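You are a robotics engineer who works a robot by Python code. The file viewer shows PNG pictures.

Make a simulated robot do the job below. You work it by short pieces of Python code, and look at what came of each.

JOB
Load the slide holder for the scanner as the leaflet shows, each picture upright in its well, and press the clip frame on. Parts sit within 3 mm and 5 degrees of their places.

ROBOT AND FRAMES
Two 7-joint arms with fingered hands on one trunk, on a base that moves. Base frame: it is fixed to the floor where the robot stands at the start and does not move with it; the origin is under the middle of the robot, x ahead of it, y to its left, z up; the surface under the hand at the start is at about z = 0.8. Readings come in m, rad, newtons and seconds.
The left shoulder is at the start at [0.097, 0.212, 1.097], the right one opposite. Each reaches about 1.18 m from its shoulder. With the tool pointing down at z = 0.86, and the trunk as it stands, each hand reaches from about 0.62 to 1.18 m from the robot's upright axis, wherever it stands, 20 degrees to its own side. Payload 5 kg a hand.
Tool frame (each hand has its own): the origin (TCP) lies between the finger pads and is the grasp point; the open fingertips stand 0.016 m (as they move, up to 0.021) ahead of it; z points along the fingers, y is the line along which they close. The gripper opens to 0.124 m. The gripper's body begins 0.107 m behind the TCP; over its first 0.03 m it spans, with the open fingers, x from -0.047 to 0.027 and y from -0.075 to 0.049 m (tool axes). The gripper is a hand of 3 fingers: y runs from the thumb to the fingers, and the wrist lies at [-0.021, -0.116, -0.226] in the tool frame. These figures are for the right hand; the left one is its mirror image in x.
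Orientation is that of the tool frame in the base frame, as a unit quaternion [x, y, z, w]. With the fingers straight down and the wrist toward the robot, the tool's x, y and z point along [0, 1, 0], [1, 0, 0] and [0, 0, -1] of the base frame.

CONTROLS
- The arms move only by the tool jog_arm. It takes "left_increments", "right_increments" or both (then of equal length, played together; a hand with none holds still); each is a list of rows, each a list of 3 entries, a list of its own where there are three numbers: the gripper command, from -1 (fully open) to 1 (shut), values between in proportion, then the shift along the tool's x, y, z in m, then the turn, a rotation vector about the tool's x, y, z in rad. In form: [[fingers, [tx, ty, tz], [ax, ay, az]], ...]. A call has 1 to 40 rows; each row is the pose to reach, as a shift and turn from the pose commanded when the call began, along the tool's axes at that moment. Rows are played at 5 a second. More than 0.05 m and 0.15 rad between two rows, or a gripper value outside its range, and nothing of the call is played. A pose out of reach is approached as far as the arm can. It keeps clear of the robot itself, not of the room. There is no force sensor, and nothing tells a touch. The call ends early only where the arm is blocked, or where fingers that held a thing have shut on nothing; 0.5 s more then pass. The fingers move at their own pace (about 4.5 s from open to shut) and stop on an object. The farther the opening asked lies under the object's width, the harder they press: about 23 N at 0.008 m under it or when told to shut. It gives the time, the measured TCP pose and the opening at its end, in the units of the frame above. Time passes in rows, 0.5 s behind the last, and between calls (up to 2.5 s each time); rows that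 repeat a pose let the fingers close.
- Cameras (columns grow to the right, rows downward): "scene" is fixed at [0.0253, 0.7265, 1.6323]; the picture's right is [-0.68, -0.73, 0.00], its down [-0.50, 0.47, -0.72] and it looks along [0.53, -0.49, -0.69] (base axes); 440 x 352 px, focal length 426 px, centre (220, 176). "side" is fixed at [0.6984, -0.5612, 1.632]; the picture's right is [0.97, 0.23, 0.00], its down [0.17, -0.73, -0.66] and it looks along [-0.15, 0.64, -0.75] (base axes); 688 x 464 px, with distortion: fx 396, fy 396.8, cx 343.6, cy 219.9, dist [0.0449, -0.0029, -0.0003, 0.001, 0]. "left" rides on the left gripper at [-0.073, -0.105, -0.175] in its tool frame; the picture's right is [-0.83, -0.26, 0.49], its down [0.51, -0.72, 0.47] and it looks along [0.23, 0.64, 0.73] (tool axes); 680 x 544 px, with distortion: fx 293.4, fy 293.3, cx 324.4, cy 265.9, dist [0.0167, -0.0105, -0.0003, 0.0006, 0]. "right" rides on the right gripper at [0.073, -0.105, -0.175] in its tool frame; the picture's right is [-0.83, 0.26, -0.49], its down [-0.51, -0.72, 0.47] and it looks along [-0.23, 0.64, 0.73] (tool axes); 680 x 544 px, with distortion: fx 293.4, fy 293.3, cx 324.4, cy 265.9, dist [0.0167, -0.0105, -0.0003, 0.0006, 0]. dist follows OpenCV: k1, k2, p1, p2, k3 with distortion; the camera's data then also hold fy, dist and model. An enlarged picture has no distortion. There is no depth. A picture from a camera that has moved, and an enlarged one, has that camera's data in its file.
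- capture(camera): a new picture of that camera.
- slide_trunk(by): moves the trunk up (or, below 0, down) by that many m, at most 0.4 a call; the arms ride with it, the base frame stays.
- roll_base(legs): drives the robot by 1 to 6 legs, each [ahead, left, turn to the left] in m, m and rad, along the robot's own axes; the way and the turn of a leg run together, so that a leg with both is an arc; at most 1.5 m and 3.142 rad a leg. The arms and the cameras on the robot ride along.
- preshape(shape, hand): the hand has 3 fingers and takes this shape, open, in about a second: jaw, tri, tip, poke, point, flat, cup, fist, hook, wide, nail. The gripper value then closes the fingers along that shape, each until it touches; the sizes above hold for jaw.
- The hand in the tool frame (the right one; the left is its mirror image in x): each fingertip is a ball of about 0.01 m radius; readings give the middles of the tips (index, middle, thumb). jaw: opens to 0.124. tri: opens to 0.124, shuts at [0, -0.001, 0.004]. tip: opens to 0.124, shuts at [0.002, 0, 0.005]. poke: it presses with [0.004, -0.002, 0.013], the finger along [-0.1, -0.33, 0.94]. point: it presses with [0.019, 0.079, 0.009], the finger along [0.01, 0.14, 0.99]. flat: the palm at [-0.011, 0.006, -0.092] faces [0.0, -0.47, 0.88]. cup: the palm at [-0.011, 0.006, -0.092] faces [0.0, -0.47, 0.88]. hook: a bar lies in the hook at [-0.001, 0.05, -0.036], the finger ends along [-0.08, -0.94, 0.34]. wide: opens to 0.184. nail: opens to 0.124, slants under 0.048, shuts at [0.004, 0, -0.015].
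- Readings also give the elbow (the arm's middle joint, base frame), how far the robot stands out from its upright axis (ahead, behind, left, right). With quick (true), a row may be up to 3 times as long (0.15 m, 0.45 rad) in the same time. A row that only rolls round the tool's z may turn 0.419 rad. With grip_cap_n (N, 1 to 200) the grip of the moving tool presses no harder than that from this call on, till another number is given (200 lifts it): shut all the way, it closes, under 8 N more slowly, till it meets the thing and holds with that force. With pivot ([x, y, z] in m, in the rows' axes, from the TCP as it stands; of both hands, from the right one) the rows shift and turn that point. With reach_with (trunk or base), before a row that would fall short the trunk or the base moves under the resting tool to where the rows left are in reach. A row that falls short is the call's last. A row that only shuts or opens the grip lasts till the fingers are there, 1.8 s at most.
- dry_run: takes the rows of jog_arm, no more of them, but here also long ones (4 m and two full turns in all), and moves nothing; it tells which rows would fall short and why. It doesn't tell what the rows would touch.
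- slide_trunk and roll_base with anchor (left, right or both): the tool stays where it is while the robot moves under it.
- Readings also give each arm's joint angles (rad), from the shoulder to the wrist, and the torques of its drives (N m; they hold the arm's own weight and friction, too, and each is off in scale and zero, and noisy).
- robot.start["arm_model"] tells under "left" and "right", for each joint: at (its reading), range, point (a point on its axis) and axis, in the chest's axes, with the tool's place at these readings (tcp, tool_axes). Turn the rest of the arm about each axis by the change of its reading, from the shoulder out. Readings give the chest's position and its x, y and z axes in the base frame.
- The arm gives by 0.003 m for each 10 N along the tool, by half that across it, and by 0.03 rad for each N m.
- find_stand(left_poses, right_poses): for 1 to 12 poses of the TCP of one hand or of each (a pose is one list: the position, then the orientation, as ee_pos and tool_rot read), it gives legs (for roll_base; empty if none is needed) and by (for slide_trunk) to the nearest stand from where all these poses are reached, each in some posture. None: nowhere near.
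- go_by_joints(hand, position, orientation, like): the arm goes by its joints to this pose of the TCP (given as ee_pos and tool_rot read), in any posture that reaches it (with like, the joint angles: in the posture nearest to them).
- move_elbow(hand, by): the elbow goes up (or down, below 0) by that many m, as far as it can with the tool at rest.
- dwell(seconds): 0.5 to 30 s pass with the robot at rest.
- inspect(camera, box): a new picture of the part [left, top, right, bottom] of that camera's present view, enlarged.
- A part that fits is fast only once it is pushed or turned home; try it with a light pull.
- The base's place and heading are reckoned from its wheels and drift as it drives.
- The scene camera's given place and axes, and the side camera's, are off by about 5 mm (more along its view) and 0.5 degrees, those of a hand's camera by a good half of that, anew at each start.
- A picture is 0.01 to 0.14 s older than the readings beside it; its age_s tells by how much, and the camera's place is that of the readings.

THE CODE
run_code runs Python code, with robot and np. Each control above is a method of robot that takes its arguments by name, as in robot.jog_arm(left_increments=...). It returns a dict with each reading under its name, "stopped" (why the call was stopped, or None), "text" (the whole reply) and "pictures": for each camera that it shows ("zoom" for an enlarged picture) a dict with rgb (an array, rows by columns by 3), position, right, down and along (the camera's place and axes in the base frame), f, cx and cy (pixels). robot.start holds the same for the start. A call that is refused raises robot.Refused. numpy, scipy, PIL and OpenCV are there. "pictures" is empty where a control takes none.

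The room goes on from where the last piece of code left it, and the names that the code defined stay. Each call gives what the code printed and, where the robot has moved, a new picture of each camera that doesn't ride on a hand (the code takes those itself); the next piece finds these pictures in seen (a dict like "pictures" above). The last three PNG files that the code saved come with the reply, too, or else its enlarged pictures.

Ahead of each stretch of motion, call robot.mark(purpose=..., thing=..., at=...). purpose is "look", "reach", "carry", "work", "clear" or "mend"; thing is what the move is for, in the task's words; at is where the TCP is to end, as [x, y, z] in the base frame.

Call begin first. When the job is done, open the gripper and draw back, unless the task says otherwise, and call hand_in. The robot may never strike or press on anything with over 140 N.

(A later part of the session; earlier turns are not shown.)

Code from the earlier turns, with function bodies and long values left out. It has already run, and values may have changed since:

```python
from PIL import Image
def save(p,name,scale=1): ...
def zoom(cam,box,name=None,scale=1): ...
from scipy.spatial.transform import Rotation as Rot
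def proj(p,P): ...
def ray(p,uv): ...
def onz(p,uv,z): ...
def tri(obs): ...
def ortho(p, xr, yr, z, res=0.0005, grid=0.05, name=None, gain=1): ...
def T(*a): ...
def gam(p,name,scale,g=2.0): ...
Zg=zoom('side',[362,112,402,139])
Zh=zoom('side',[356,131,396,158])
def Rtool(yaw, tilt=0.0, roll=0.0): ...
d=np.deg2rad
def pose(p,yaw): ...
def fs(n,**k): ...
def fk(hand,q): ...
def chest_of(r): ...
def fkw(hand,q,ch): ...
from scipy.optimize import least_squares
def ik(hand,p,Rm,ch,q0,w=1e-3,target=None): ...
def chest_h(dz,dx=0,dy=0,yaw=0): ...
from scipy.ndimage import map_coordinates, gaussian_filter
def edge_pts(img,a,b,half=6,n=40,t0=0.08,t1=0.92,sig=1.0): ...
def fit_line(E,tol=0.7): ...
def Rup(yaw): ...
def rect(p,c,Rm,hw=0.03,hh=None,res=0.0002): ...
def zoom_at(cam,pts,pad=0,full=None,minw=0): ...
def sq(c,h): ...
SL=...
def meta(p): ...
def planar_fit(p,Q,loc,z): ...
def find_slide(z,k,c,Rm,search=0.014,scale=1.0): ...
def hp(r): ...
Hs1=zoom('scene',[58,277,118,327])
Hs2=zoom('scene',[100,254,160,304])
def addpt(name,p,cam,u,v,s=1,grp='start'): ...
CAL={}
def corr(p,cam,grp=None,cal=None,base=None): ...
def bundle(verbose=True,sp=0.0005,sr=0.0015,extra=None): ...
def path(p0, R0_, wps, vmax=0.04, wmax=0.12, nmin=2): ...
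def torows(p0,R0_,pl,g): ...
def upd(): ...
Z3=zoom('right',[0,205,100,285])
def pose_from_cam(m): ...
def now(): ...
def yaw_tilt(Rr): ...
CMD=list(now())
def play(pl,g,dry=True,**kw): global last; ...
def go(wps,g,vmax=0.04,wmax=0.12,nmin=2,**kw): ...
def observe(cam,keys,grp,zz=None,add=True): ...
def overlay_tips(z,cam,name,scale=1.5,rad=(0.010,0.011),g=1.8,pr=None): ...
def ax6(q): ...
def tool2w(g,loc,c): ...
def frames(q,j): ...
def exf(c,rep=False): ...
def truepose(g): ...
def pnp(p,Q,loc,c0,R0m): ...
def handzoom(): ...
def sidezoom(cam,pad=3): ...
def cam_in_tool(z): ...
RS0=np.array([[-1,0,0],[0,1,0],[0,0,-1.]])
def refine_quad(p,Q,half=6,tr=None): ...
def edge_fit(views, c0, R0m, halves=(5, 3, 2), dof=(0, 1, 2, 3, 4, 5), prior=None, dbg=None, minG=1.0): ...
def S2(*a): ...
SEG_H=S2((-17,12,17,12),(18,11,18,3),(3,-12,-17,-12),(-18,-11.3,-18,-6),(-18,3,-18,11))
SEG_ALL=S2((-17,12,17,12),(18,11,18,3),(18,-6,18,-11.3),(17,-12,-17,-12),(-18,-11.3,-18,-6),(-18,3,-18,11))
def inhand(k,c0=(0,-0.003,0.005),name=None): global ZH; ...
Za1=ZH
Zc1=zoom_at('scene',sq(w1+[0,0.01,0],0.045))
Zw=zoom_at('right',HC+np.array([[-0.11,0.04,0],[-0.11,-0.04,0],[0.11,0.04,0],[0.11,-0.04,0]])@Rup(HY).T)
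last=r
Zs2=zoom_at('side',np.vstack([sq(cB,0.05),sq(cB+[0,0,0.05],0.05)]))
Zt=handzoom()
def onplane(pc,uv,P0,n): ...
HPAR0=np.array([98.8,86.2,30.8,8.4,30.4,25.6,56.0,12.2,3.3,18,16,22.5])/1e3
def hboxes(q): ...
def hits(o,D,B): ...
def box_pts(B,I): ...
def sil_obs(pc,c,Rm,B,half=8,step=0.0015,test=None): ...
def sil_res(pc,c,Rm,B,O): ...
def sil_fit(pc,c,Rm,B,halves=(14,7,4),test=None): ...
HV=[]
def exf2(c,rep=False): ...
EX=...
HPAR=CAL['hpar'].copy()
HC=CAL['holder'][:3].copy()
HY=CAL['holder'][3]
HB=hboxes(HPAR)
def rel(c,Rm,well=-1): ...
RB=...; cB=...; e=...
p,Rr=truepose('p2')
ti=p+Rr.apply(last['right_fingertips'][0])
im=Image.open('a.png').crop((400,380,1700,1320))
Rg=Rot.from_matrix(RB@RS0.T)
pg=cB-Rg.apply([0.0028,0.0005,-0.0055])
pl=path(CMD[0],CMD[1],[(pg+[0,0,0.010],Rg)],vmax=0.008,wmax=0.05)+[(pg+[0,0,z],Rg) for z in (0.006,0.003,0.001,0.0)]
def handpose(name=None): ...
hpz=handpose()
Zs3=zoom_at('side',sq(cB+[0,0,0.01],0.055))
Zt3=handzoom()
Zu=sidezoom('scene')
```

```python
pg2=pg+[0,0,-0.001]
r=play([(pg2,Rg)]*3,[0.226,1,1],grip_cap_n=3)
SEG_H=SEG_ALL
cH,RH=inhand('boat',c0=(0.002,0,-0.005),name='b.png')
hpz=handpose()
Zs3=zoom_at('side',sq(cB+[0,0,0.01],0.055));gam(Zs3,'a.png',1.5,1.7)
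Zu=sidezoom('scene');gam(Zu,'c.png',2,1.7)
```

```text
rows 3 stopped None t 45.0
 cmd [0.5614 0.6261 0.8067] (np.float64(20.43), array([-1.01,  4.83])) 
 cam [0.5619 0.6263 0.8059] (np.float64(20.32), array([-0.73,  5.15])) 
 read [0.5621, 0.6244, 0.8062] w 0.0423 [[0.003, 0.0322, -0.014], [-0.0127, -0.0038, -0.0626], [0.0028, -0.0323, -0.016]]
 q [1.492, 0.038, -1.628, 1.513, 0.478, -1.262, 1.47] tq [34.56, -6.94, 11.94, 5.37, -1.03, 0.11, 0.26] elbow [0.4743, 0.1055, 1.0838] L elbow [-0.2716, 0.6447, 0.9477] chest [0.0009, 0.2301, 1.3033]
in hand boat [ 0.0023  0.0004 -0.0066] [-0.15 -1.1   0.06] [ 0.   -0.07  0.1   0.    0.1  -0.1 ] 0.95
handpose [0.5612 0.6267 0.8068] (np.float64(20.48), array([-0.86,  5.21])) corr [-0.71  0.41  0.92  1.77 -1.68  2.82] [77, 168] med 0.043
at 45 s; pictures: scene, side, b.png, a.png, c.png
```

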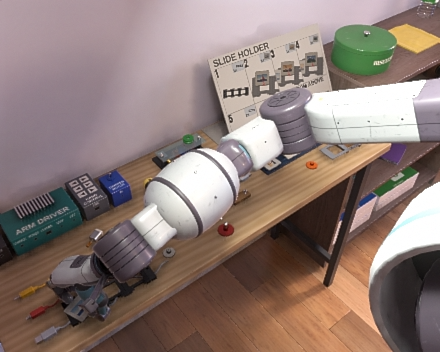

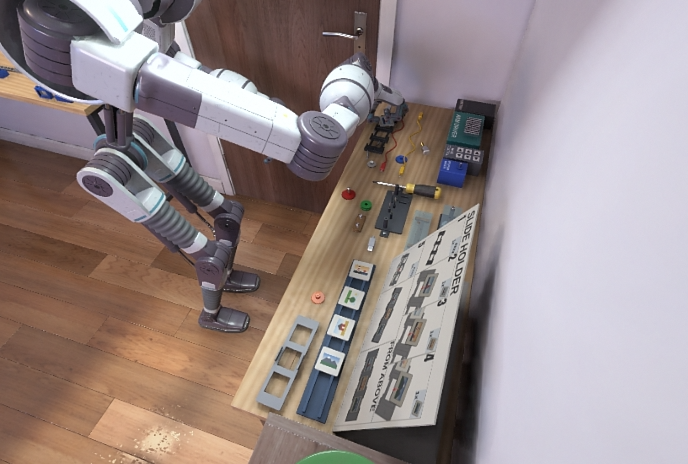

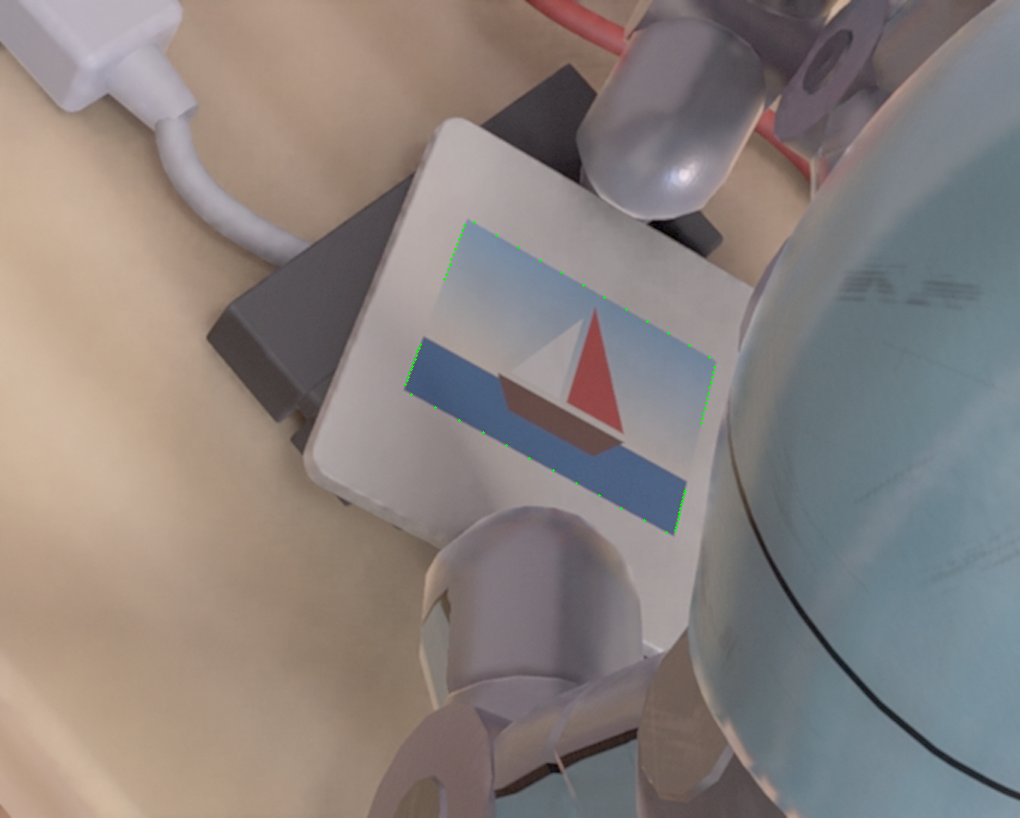

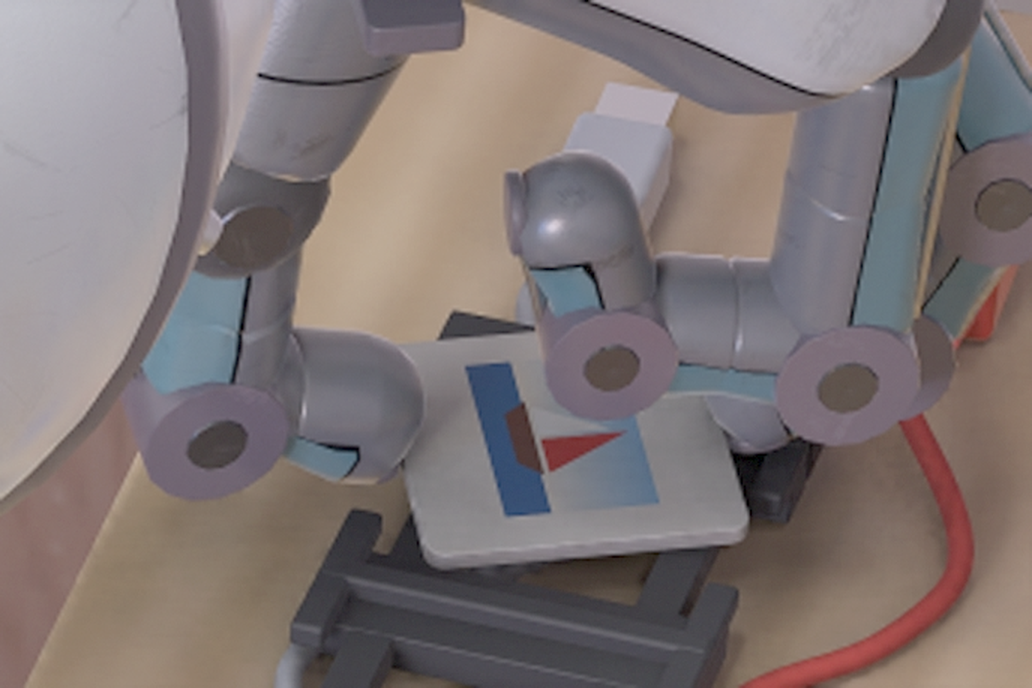

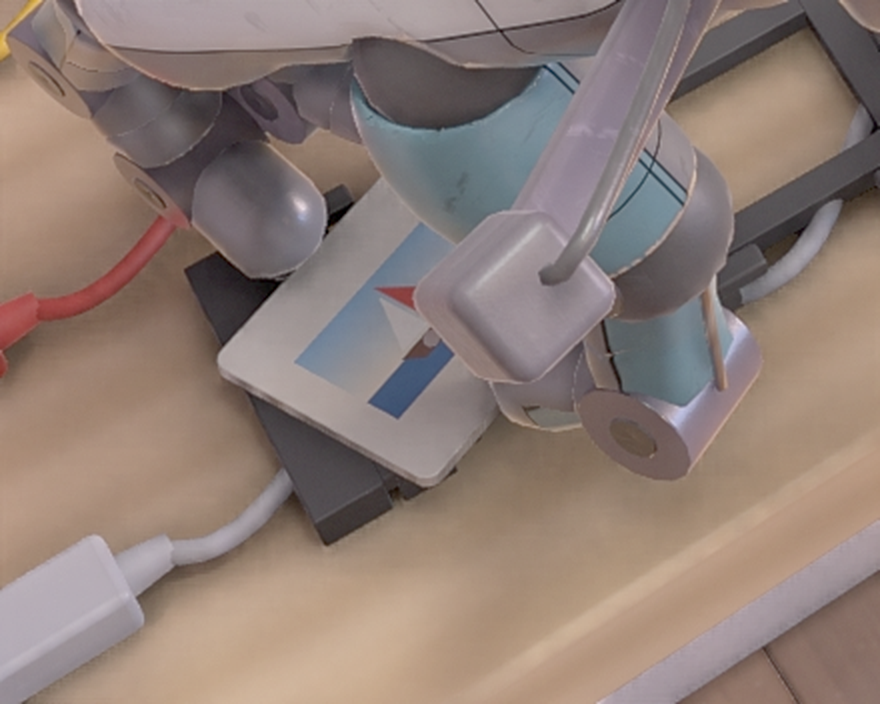

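```python
def target(well,w,cH,RH,du=0,dv=0):
    Rt=Rot.from_matrix(Rup(HY)@RH.T);return HC+Rup(HY)@[well*HPAR[6]+du,dv,w]-Rt.apply(cH),Rt
CMD[0],CMD[1]=hpz
pt,Rt=target(-1,0.006,cH,RS0)
robot.mark(purpose='mend',thing='sailboat slide',at=[float(x) for x in pt-[0,0,0.006]])
pl=[(CMD[0]+[0,0,z],CMD[1]) for z in (0.002,0.005)]+path(CMD[0]+[0,0,0.005],CMD[1],[(pt+[0,0,0.002],Rt)],vmax=0.006,wmax=0.1)+[(pt,Rt)]
r=play(pl,1)
def check(k,well,c0=(0.002,0,-0.006),pics=True):
    global cH,RH,hpz,Zs3,Zu
    cH,RH=inhand(k,c0=c0,name='b.png' if pics else None);hpz=handpose()
    cw=hpz[0]+hpz[1].apply(cH);Rw=hpz[1].as_matrix()@RH;print('hand cam: slide rel',rel(cw,Rw,well))
    Zs3=zoom_at('side',sq(cw,0.05));Zu=zoom_at('scene',sq(cw,0.045))
    if pics: gam(Zs3,'a.png',1.5,1.7);gam(Zu,'c.png',2,1.7)
    zt=cam_in_tool(ZH);zw=dict(zt);zw.update(position=hpz[0]+hpz[1].apply(zt['position']),**{a:hpz[1].apply(zt[a]) for a in ('right','down','along')})
    c2,R2,e=edge_fit([(zw,SEG_H,0.3),(corr(Zs3,'side'),SEG_ALL,0.5),(corr(Zu,'scene'),SEG_ALL,0.5)],cw,Rw,halves=(4,3,2));print('3 cams: slide rel',rel(c2,R2,well),e)
    return c2,R2
cw,Rw=check('boat',-1)
```

```text
rows 10 stopped None t 47.4
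 cmd [0.5634 0.6131 0.8098] (np.float64(-6.21), array([0., 0.])) 
 cam [0.5645 0.6121 0.8092] (np.float64(-6.51), array([-0.06, -0.29])) 
 read [0.5641, 0.6117, 0.8091] w 0.0423 [[0.003, 0.0322, -0.014], [-0.0134, -0.0047, -0.0631], [0.0028, -0.0323, -0.016]]
 q [1.456, -0.086, -1.585, 1.398, 0.454, -1.648, 1.756] tq [34.02, -10.38, 10.56, 6.22, -1.08, -0.43, 0.29] elbow [0.4547, 0.1641, 1.073] L elbow [-0.2716, 0.6447, 0.9477] chest [-0.0001, 0.2304, 1.305]
in hand boat [ 0.0023  0.0004 -0.0066] [-0.09 -1.28  0.06] [ 0.01 -0.06  0.07 -0.    0.1  -0.06] 0.97
handpose [0.5642 0.6124 0.8092] (np.float64(-6.42), array([-0.06, -0.24])) corr [-0.3   0.34  0.07  0.8  -0.16  1.42] [73, 96] med 0.037
hand cam: slide rel (array([0.54, 0.89, 5.46]), array([ 0.15, -1.53, -0.27]))
3 cams: slide rel (array([0.44, 0.7 , 5.74]), array([ 0.02, -1.33, -0.21])) [-0.   -0.06  0.25  0.02 -0.01 -0.02  0.24 -0.48 -0.37 -0.09  0.88 -1.39 -0.46 -0.38  0.41  0.38  0.06]
at 47 s; pictures: scene, side, b.png, a.png, c.png
```

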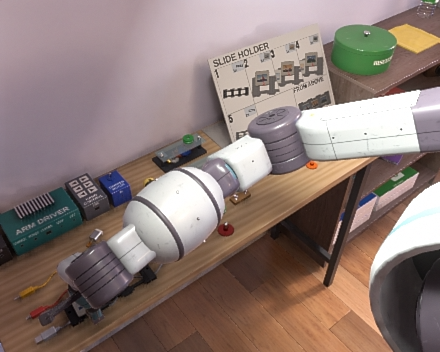

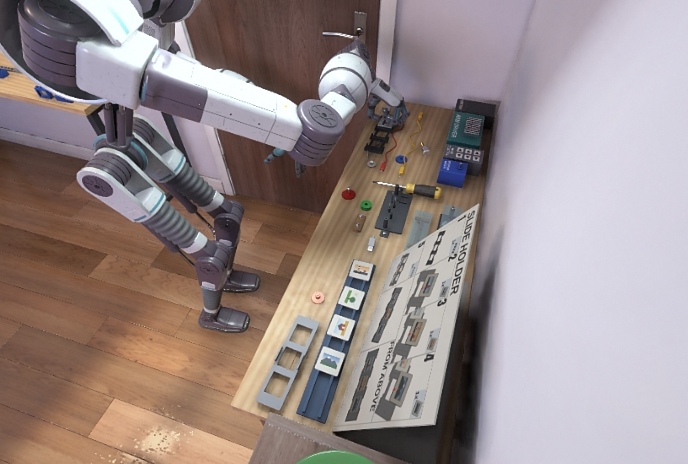

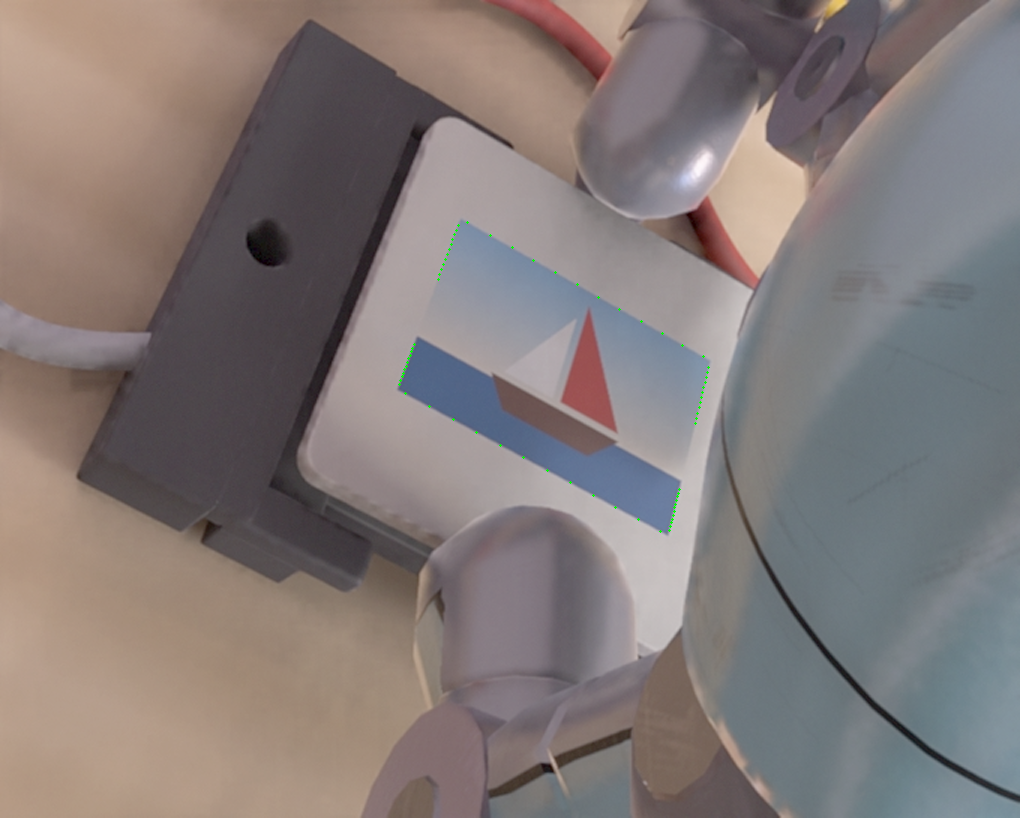

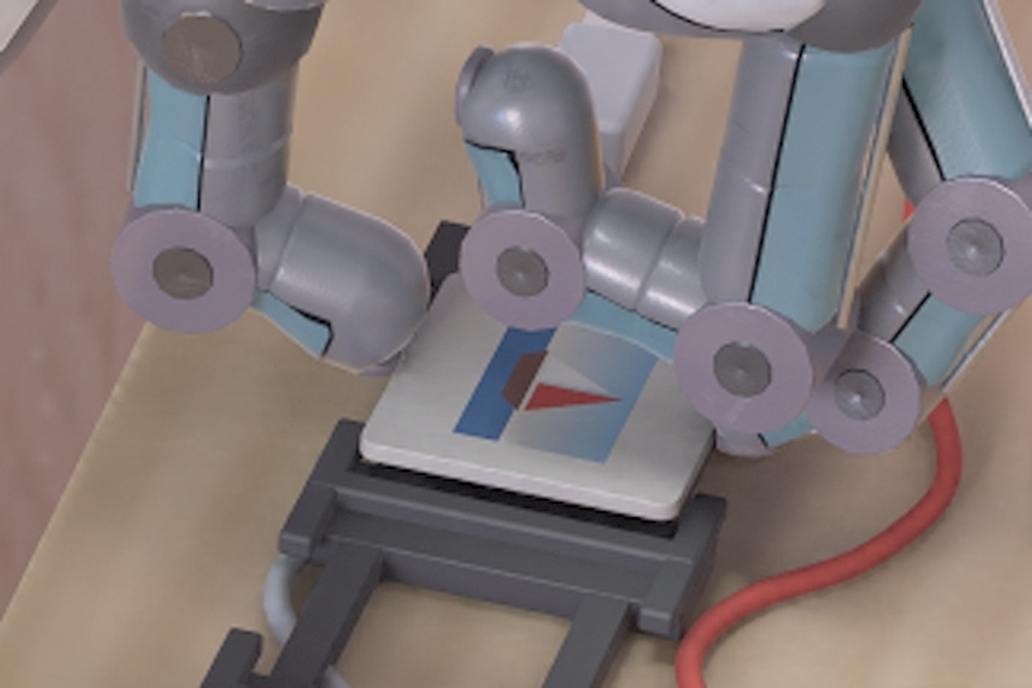

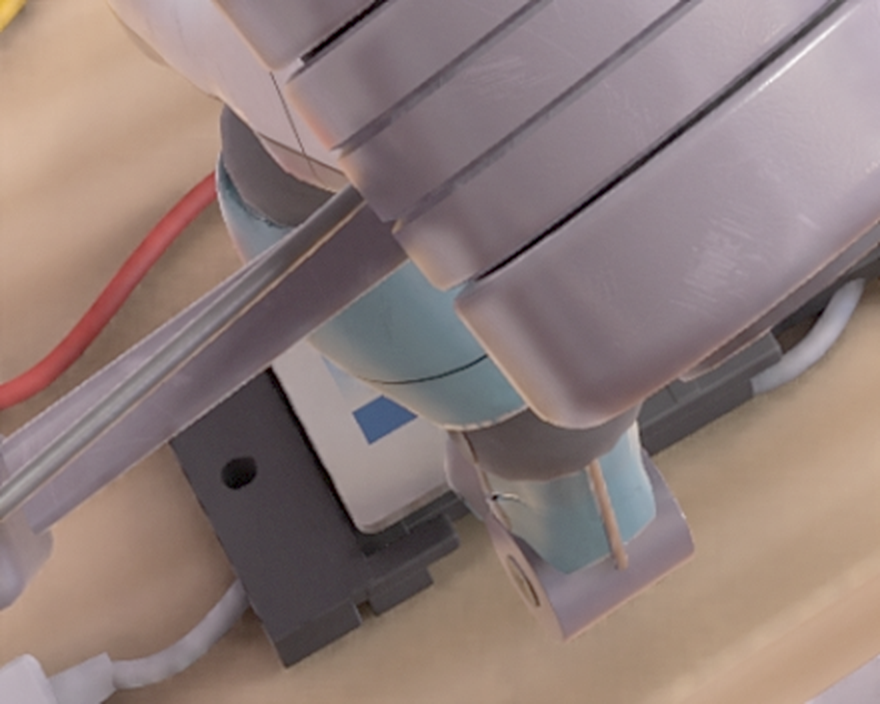

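```python
sc=CAL['scale'][0]
SEG_ALL=[(tuple(sc*np.array(a)),tuple(sc*np.array(b))) for a,b in SEG_ALL];SEG_H=SEG_ALL
def lower(well,ws,cw,Rw,g=1):
    cT=hpz[1].inv().apply(cw-hpz[0]);RT=hpz[1].inv().as_matrix()@Rw
    CMD[0],CMD[1]=hpz
    return play([target(well,w,cT,RT) for w in ws],g)
r=lower(-1,(0.005,0.0042,0.0038),cw,Rw)
cw,Rw=check('boat',-1)
```

```text
rows 3 stopped None t 48.2
 cmd [0.5636 0.6131 0.8073] (np.float64(-6.21), array([-0.04,  1.08])) 
 cam [0.5639 0.6106 0.8075] (np.float64(-6.24), array([-0.13,  1.11])) 
 read [0.563, 0.6112, 0.806] w 0.0423 [[0.003, 0.0322, -0.014], [-0.0134, -0.0047, -0.0631], [0.0028, -0.0323, -0.016]]
 q [1.457, -0.073, -1.595, 1.414, 0.449, -1.625, 1.777] tq [33.49, -9.32, 11.03, 5.42, -1.09, -0.25, 0.29] elbow [0.4527, 0.1556, 1.0769] L elbow [-0.273, 0.6421, 0.9489] chest [-0.0003, 0.2305, 1.3054]
in hand boat [ 0.0025  0.0002 -0.007 ] [-0.07 -1.27  0.05] [ 0.   -0.07  0.09 -0.    0.08 -0.08] 0.97
handpose [0.5636 0.6126 0.8078] (np.float64(-6.15), array([-0.23,  1.17])) corr [-0.26  1.97  0.3   0.86 -1.76  1.72] [71, 100] med 0.058
hand cam: slide rel (array([ 0.39, -0.01,  4.45]), array([ 0.3 , -0.1 ,  0.01]))
3 cams: slide rel (array([ 0.35, -0.09,  4.57]), array([0.24, 0.02, 0.06])) [-0.   -0.1   0.15  0.03 -0.   -0.07  0.04 -0.22 -0.3  -0.14 -1.1  -0.62 -0.23  0.91  0.07 -0.06  0.46  0.32]
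at 48 s; pictures: scene, side, b.png, a.png, c.png
```

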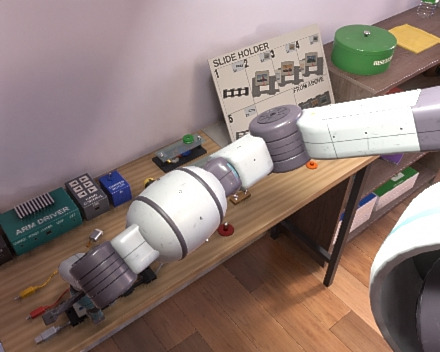

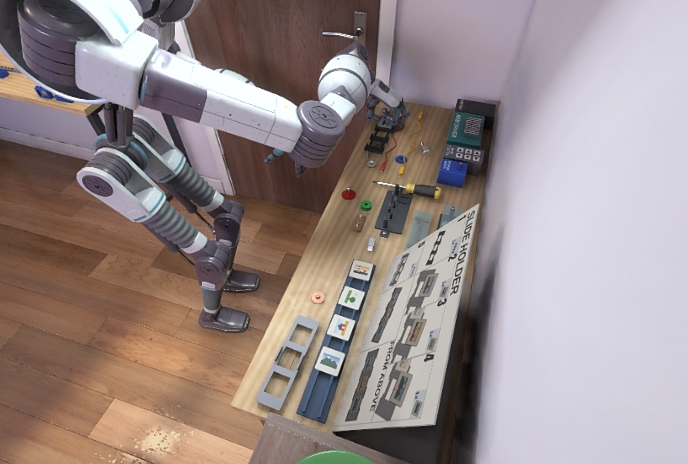

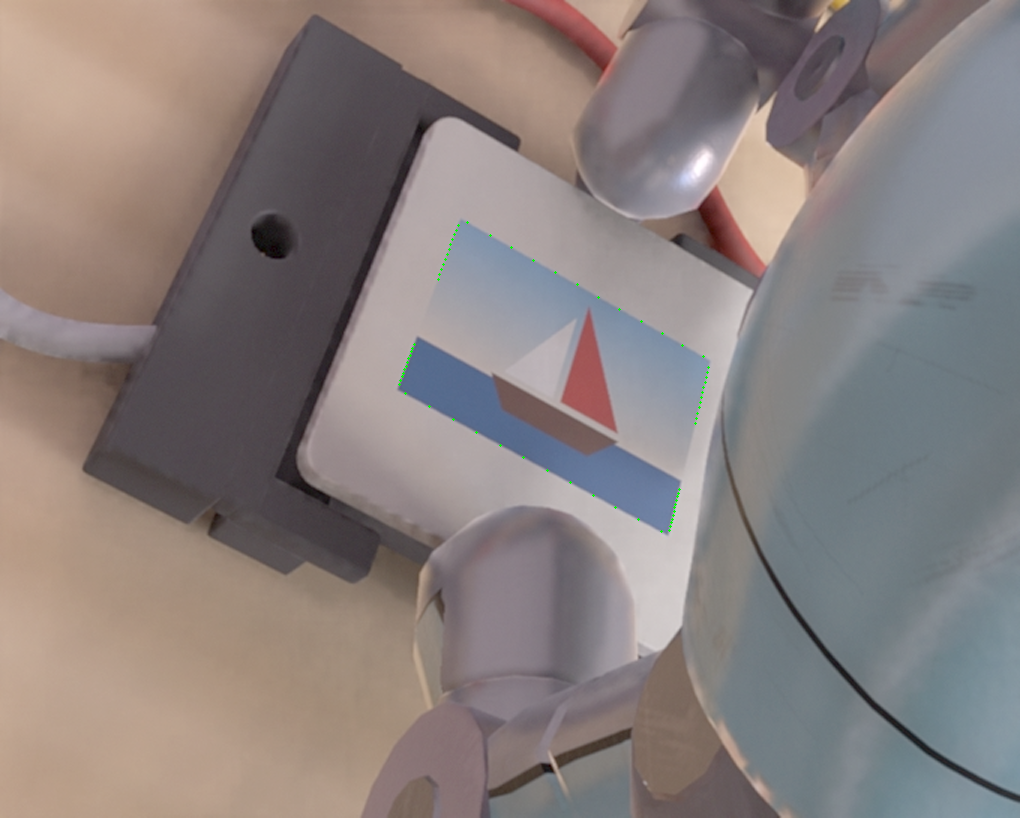

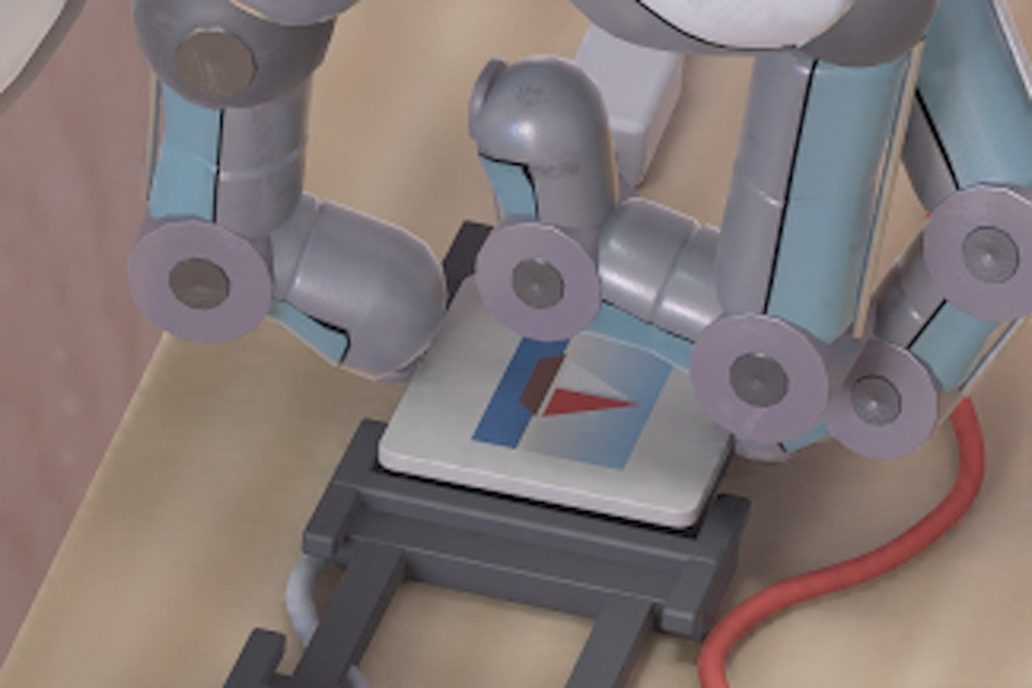

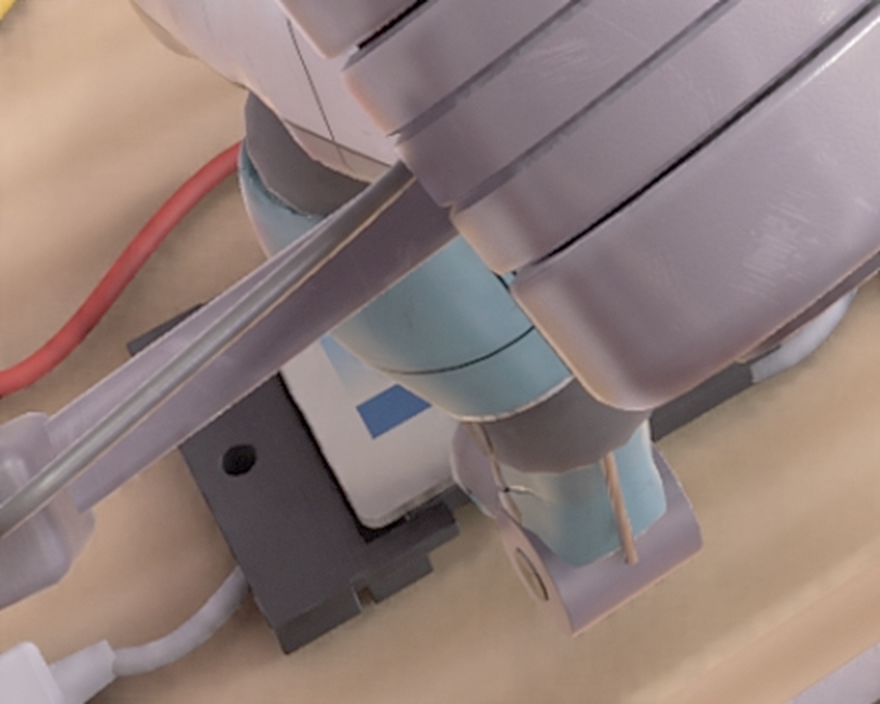

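```python
r=lower(-1,(0.0038,0.0028,0.0015,0.0002),cw,Rw)
cw,Rw=check('boat',-1)
```

```text
rows 4 stopped None t 49.2
 cmd [0.5637 0.613  0.8034] (np.float64(-6.21), array([0.02, 1.15])) 
 cam [0.5645 0.6119 0.8044] (np.float64(-6.18), array([-0.18,  1.08])) 
 read [0.564, 0.6117, 0.8028] w 0.0425 [[0.003, 0.0322, -0.014], [-0.0134, -0.0047, -0.0631], [0.0028, -0.0323, -0.016]]
 q [1.452, -0.075, -1.597, 1.408, 0.445, -1.62, 1.777] tq [33.35, -9.86, 10.74, 5.42, -0.97, -0.33, 0.36] elbow [0.452, 0.1539, 1.0737] L elbow [-0.273, 0.6421, 0.9489] chest [-0.0004, 0.2304, 1.3054]
in hand boat [ 0.0025  0.0003 -0.0072] [ 0.35 -1.15  0.05] [ 0.01 -0.08  0.09  0.    0.08 -0.06] 0.98
handpose [0.5638 0.6128 0.804 ] (np.float64(-6.14), array([-0.23,  1.18])) corr [-0.7   0.92 -0.42  1.68 -1.07  0.7 ] [75, 110] med 0.064
hand cam: slide rel (array([0.24, 0.25, 0.86]), array([-0.12,  0.03,  0.03]))
3 cams: slide rel (array([0.33, 0.38, 0.65]), array([-0.01,  0.01,  0.02])) [-0.   -0.1  -0.02  0.02 -0.05 -0.24  0.11 -0.48 -0.56 -0.   -0.63 -0.98 -0.24  0.93  0.18 -0.09  0.61  0.42]
at 49 s; pictures: scene, side, b.png, a.png, c.png
```

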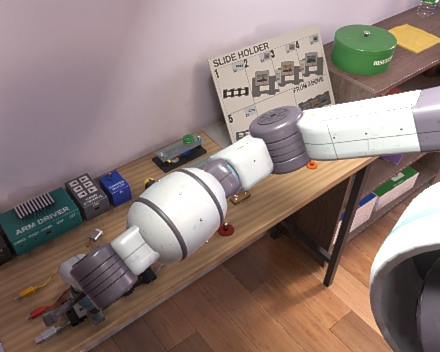

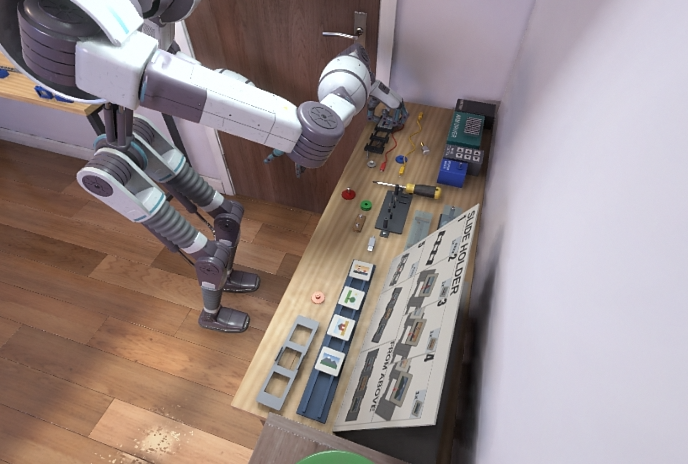

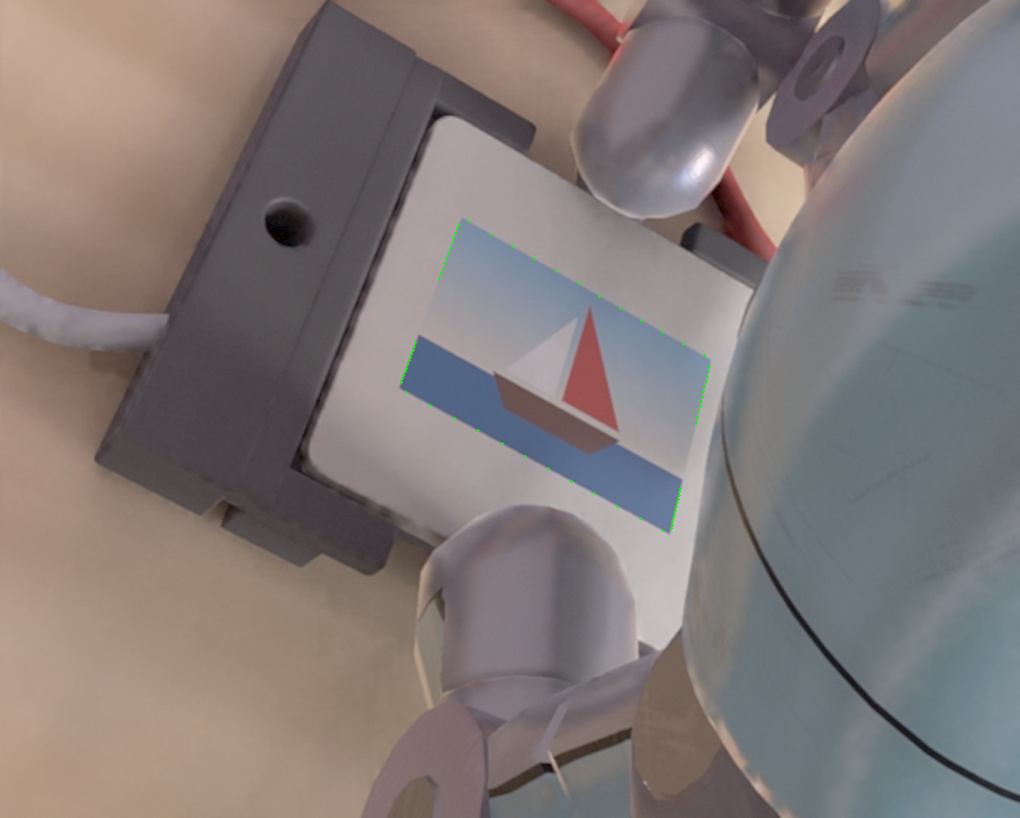

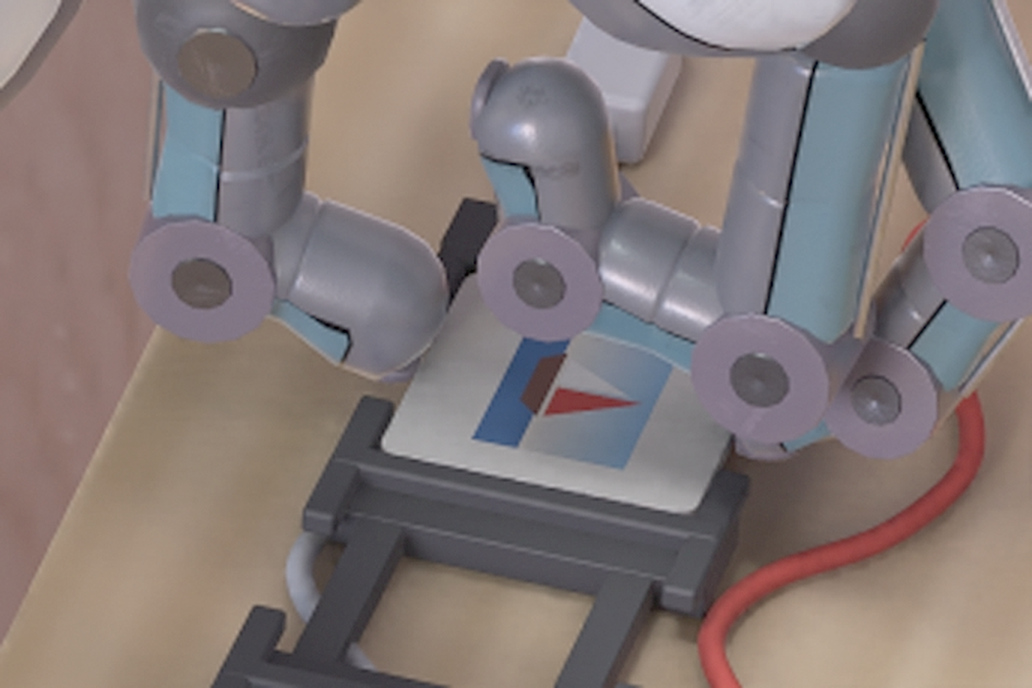

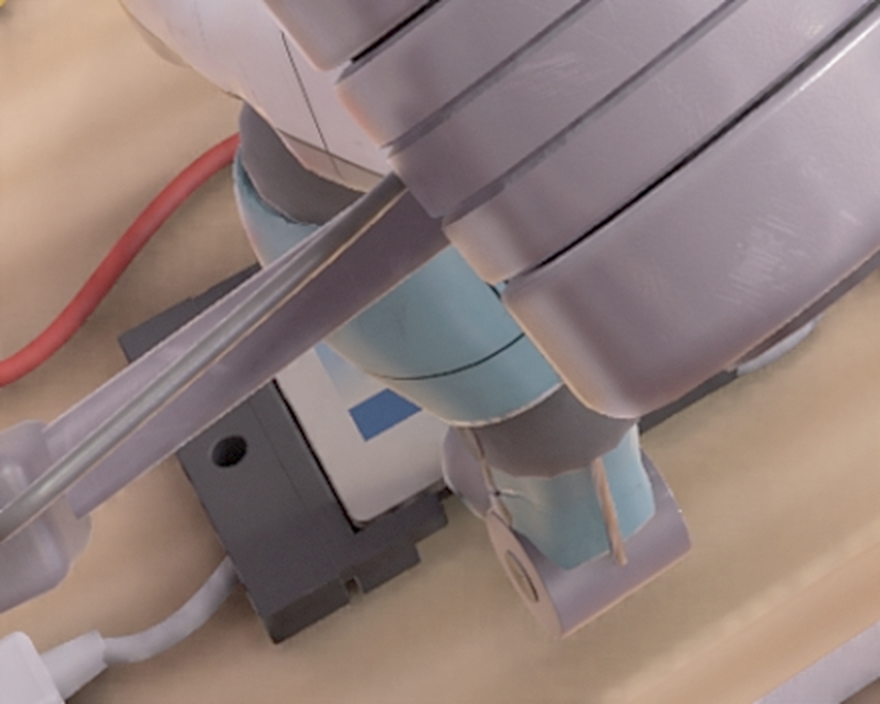

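```python
CMD[0],CMD[1]=hpz
robot.mark(purpose='clear',thing='sailboat slide',at=[float(x) for x in CMD[0]+[0,0,0.02]])
r=play([(CMD[0].copy(),CMD[1])],0.22)
assert r['right_width']>0.0465
GRIP=np.array([0.0028,0.0003,-0.0066])
def pick_pose(k):
    s=SL[k];Rr=Rtool(s[3]);return np.array(s[:3])-Rr.apply(GRIP),Rr
pg,Rg=pick_pose('light');p0=CMD[0].copy();R0_=CMD[1]
robot.mark(purpose='reach',thing='lighthouse slide',at=[float(x) for x in pg])
pl=[(p0+[0,0,z],R0_) for z in (0.004,0.012)]+path(p0+[0,0,0.012],R0_,[(p0+[0,-0.03,0.06],R0_),((0.575,0.3,0.905),Rtool(d(42))),(pg+[-0.003,0.03,0.055],Rg),(pg+[0,0,0.015],Rg)],vmax=0.04)
r=play(pl,0.22)
def seated(k,well,name=None,cams=('side','scene')):
    c=HC+Rup(HY)@[well*HPAR[6],0,0.0005];zs=[zoom_at(cam,sq(c,0.04)) for cam in cams]
    c2,R2,e=edge_fit([(corr(z,cam),SEG_ALL,0.5) for z,cam in zip(zs,cams)],c,Rup(HY),halves=(6,4,2));print(k,'in well',rel(c2,R2,well),e)
    if name: gam(zs[-1],name,2,1.7)
seated('boat',-1,'a.png')
def slide_rel_hand(k,name='b.png'):
    p,Rr=now();s=SL[k];c,Rm=inhand(k,c0=Rr.inv().apply(np.array(s[:3])-p),name=name)
    return c,Rm
f=observe('right',['light','tree'],'l1')
cH,RH=slide_rel_hand('light')
Zu=sidezoom('scene');gam(Zu,'c.png',2,1.5)
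```

```text
rows 1 stopped None t 50.4
 cmd [0.5638 0.6128 0.804 ] (np.float64(-6.14), array([-0.23,  1.18])) 
 cam [0.5644 0.6117 0.804 ] (np.float64(-6.19), array([-0.17,  1.08])) 
 read [0.564, 0.6116, 0.8024] w 0.0484 [[0.0034, 0.0339, -0.0147], [-0.0127, -0.0045, -0.0575], [0.003, -0.0348, -0.0165]]
 q [1.452, -0.075, -1.597, 1.408, 0.445, -1.62, 1.777] tq [33.76, -9.25, 10.77, 5.5, -1.06, -0.4, 0.25] elbow [0.452, 0.1539, 1.0737] L elbow [-0.273, 0.6421, 0.9489] chest [-0.0003, 0.2304, 1.3054]
rows 21 stopped None t 55.0
 cmd [ 0.6107 -0.0059  0.8246] (np.float64(87.76), array([0., 0.])) 
 cam [ 0.6113 -0.0078  0.8206] (np.float64(87.94), array([-0.31,  0.3 ])) 
 read [0.6099, -0.0095, 0.8204] w 0.0484 [[0.0034, 0.0339, -0.0147], [-0.0129, -0.0036, -0.0573], [0.0019, -0.0359, -0.0161]]
 q [1.599, 1.197, -1.676, 1.74, 2.012, -0.799, -1.164] tq [25.32, 10.55, 11.65, 2.33, 0.68, 0.11, 0.38] elbow [0.3072, -0.3736, 1.2241] L elbow [-0.274, 0.6434, 0.948] chest [0.0, 0.2302, 1.3046]
boat in well (array([0.46, 0.15, 0.55]), array([-0.21,  0.02,  0.09])) [ 0.09 -0.31 -0.3  -0.14  0.26  0.18 -0.13  0.09  0.19  0.1  -0.22 -0.3 ]
right light [ 0.609  -0.0057  0.8162] 87.73 0.9946 0.05 [40, 40, 40, 40] 0.78 True
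right tree [ 0.603  -0.0863  0.8162] -7.3 0.9958 0.03 [38, 37, 40, 19] 0.73 False
in hand light [0.0021 0.0024 0.005 ] [ 0.57 -0.41  0.29] [ 0.01 -0.07  0.11  0.01  0.09 -0.08] 0.93
at 55 s; pictures: scene, side, a.png, b.png, c.png
```

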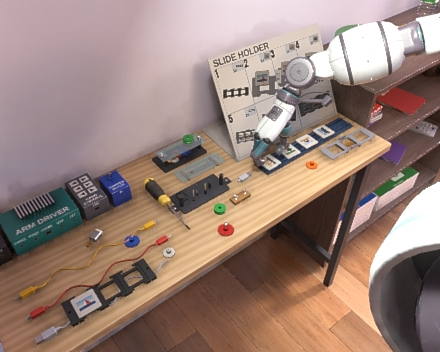

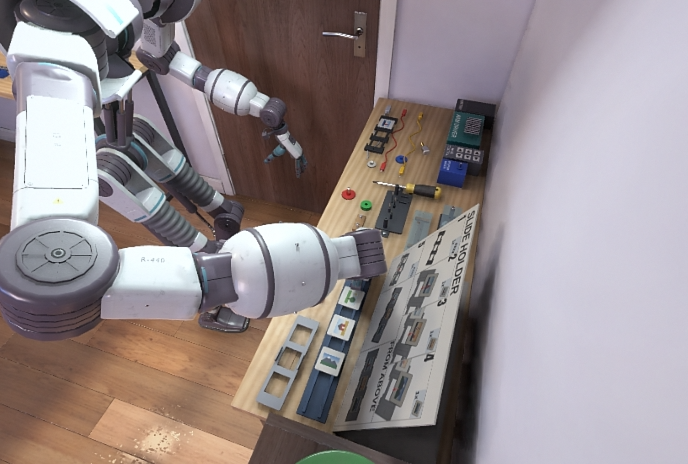

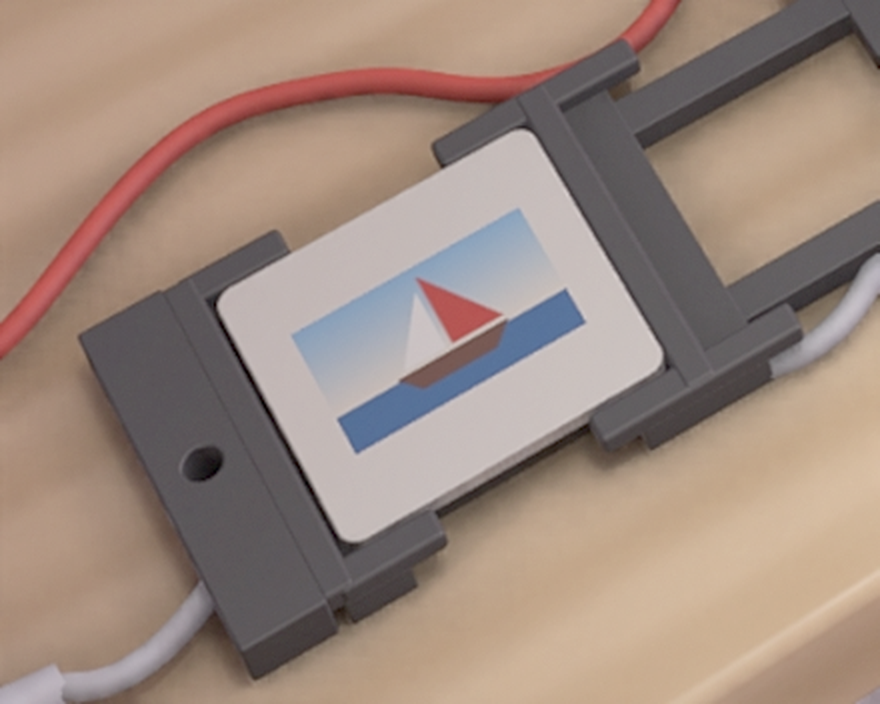

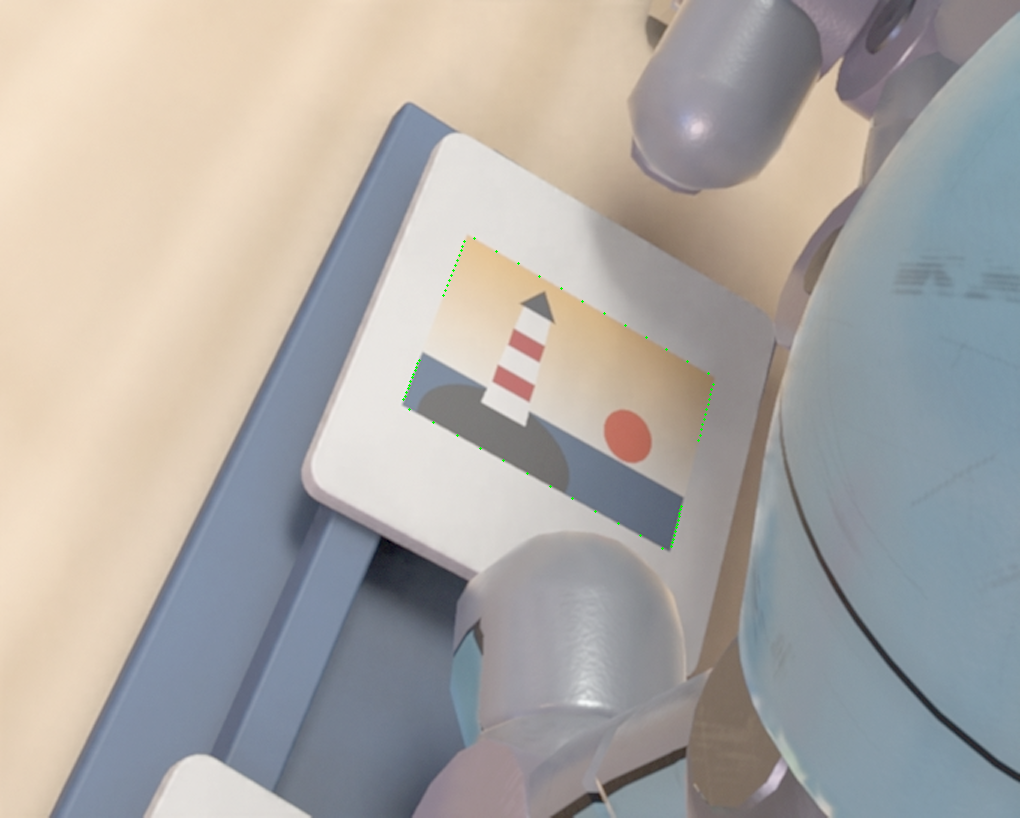

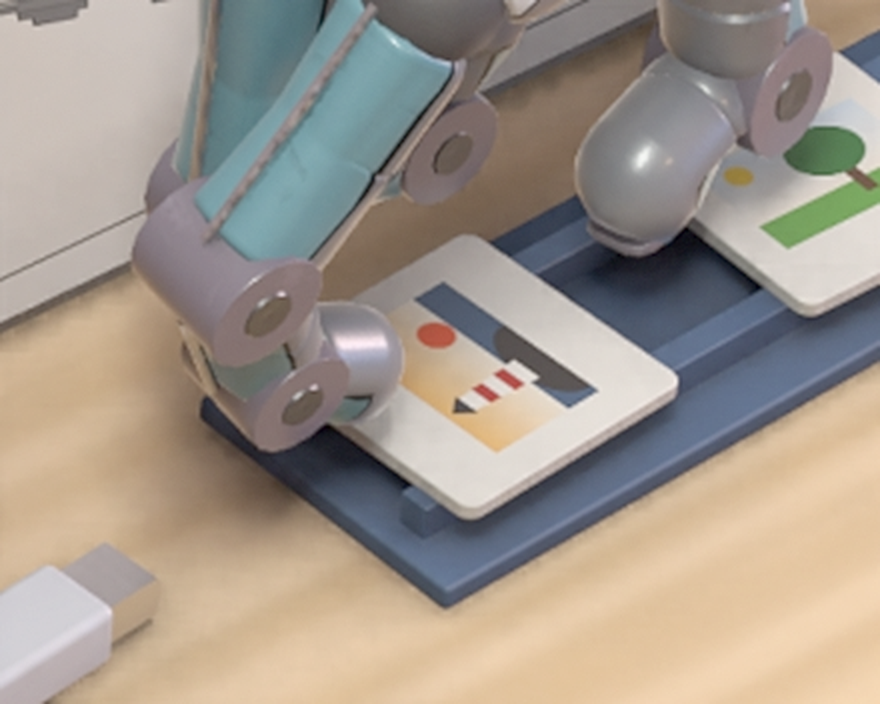

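```python
GRIP=np.array([0.0025,0.0002,-0.0069])
def anchor_on_slide(k,cH):
    p,Rr=now();CMD[1]=Rr;CMD[0]=np.array(SL[k][:3])-Rr.apply(cH)
def pick(k,cH):
    anchor_on_slide(k,cH);pg,Rg=pick_pose(k);h=CMD[0][2]-pg[2]
    play([(pg+[0,0,z],Rg) for z in (0.5*(h+0.006),0.006,0.003,0.001,-0.0002)],0.22)
    c,Rm=inhand(k,c0=GRIP,name='b.png');err=c-GRIP;print('err',err)
    assert np.abs(err).max()<0.002
    anchor_on_slide(k,c)
    if np.abs(err).max()>0.0006: play([(pg,Rg)]*3,[0.22,1,1],grip_cap_n=3)
    else: play([(CMD[0].copy(),CMD[1])]*2,[1,1],grip_cap_n=3)
    return inhand(k,c0=GRIP,name='b.png')
cH,RH=pick('light',cH)
Zu=sidezoom('scene');gam(Zu,'c.png',2,1.5)
```

```text
rows 5 stopped None t 56.2
 cmd [ 0.6104 -0.0058  0.8091] (np.float64(87.76), array([0., 0.])) 
 cam [ 0.6103 -0.0048  0.8111] (np.float64(87.3), array([ 0.02, -0.04])) 
 read [0.611, -0.0057, 0.8101] w 0.0484 [[0.0034, 0.0339, -0.0147], [-0.0129, -0.0036, -0.0573], [0.0019, -0.0359, -0.0161]]
 q [1.587, 1.187, -1.679, 1.738, 1.988, -0.775, -1.147] tq [24.99, 10.84, 11.52, 2.08, 0.7, 0.18, 0.23] elbow [0.3154, -0.3728, 1.2205] L elbow [-0.274, 0.6434, 0.948] chest [0.0, 0.2304, 1.3046]
in hand light [ 0.002  -0.0015 -0.0055] [ 0.13 -0.   -0.29] [ 0.01 -0.07  0.09 -0.    0.09 -0.06] 0.9
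err [-0.0005 -0.0017  0.0014]
rows 3 stopped None t 57.4
 cmd [ 0.6104 -0.0058  0.8093] (np.float64(87.76), array([0., 0.])) 
 cam [ 0.6113 -0.005   0.8076] (np.float64(87.93), array([ 0.04, -0.15])) 
 read [0.6113, -0.005, 0.8077] w 0.0417 [[0.0034, 0.0315, -0.014], [-0.013, -0.004, -0.0618], [0.0027, -0.033, -0.0161]]
 q [1.583, 1.185, -1.676, 1.731, 1.995, -0.78, -1.162] tq [24.62, 10.24, 11.48, 2.15, 0.65, 0.02, 0.27] elbow [0.3133, -0.3733, 1.219] L elbow [-0.274, 0.6434, 0.948] chest [-0.0002, 0.2304, 1.3047]
in hand light [ 0.0032 -0.0002 -0.0068] [ 0.15  0.02 -0.02] [ 0.01 -0.07  0.07  0.01  0.09 -0.07] 0.91
at 57 s; pictures: scene, side, b.png, c.png
```

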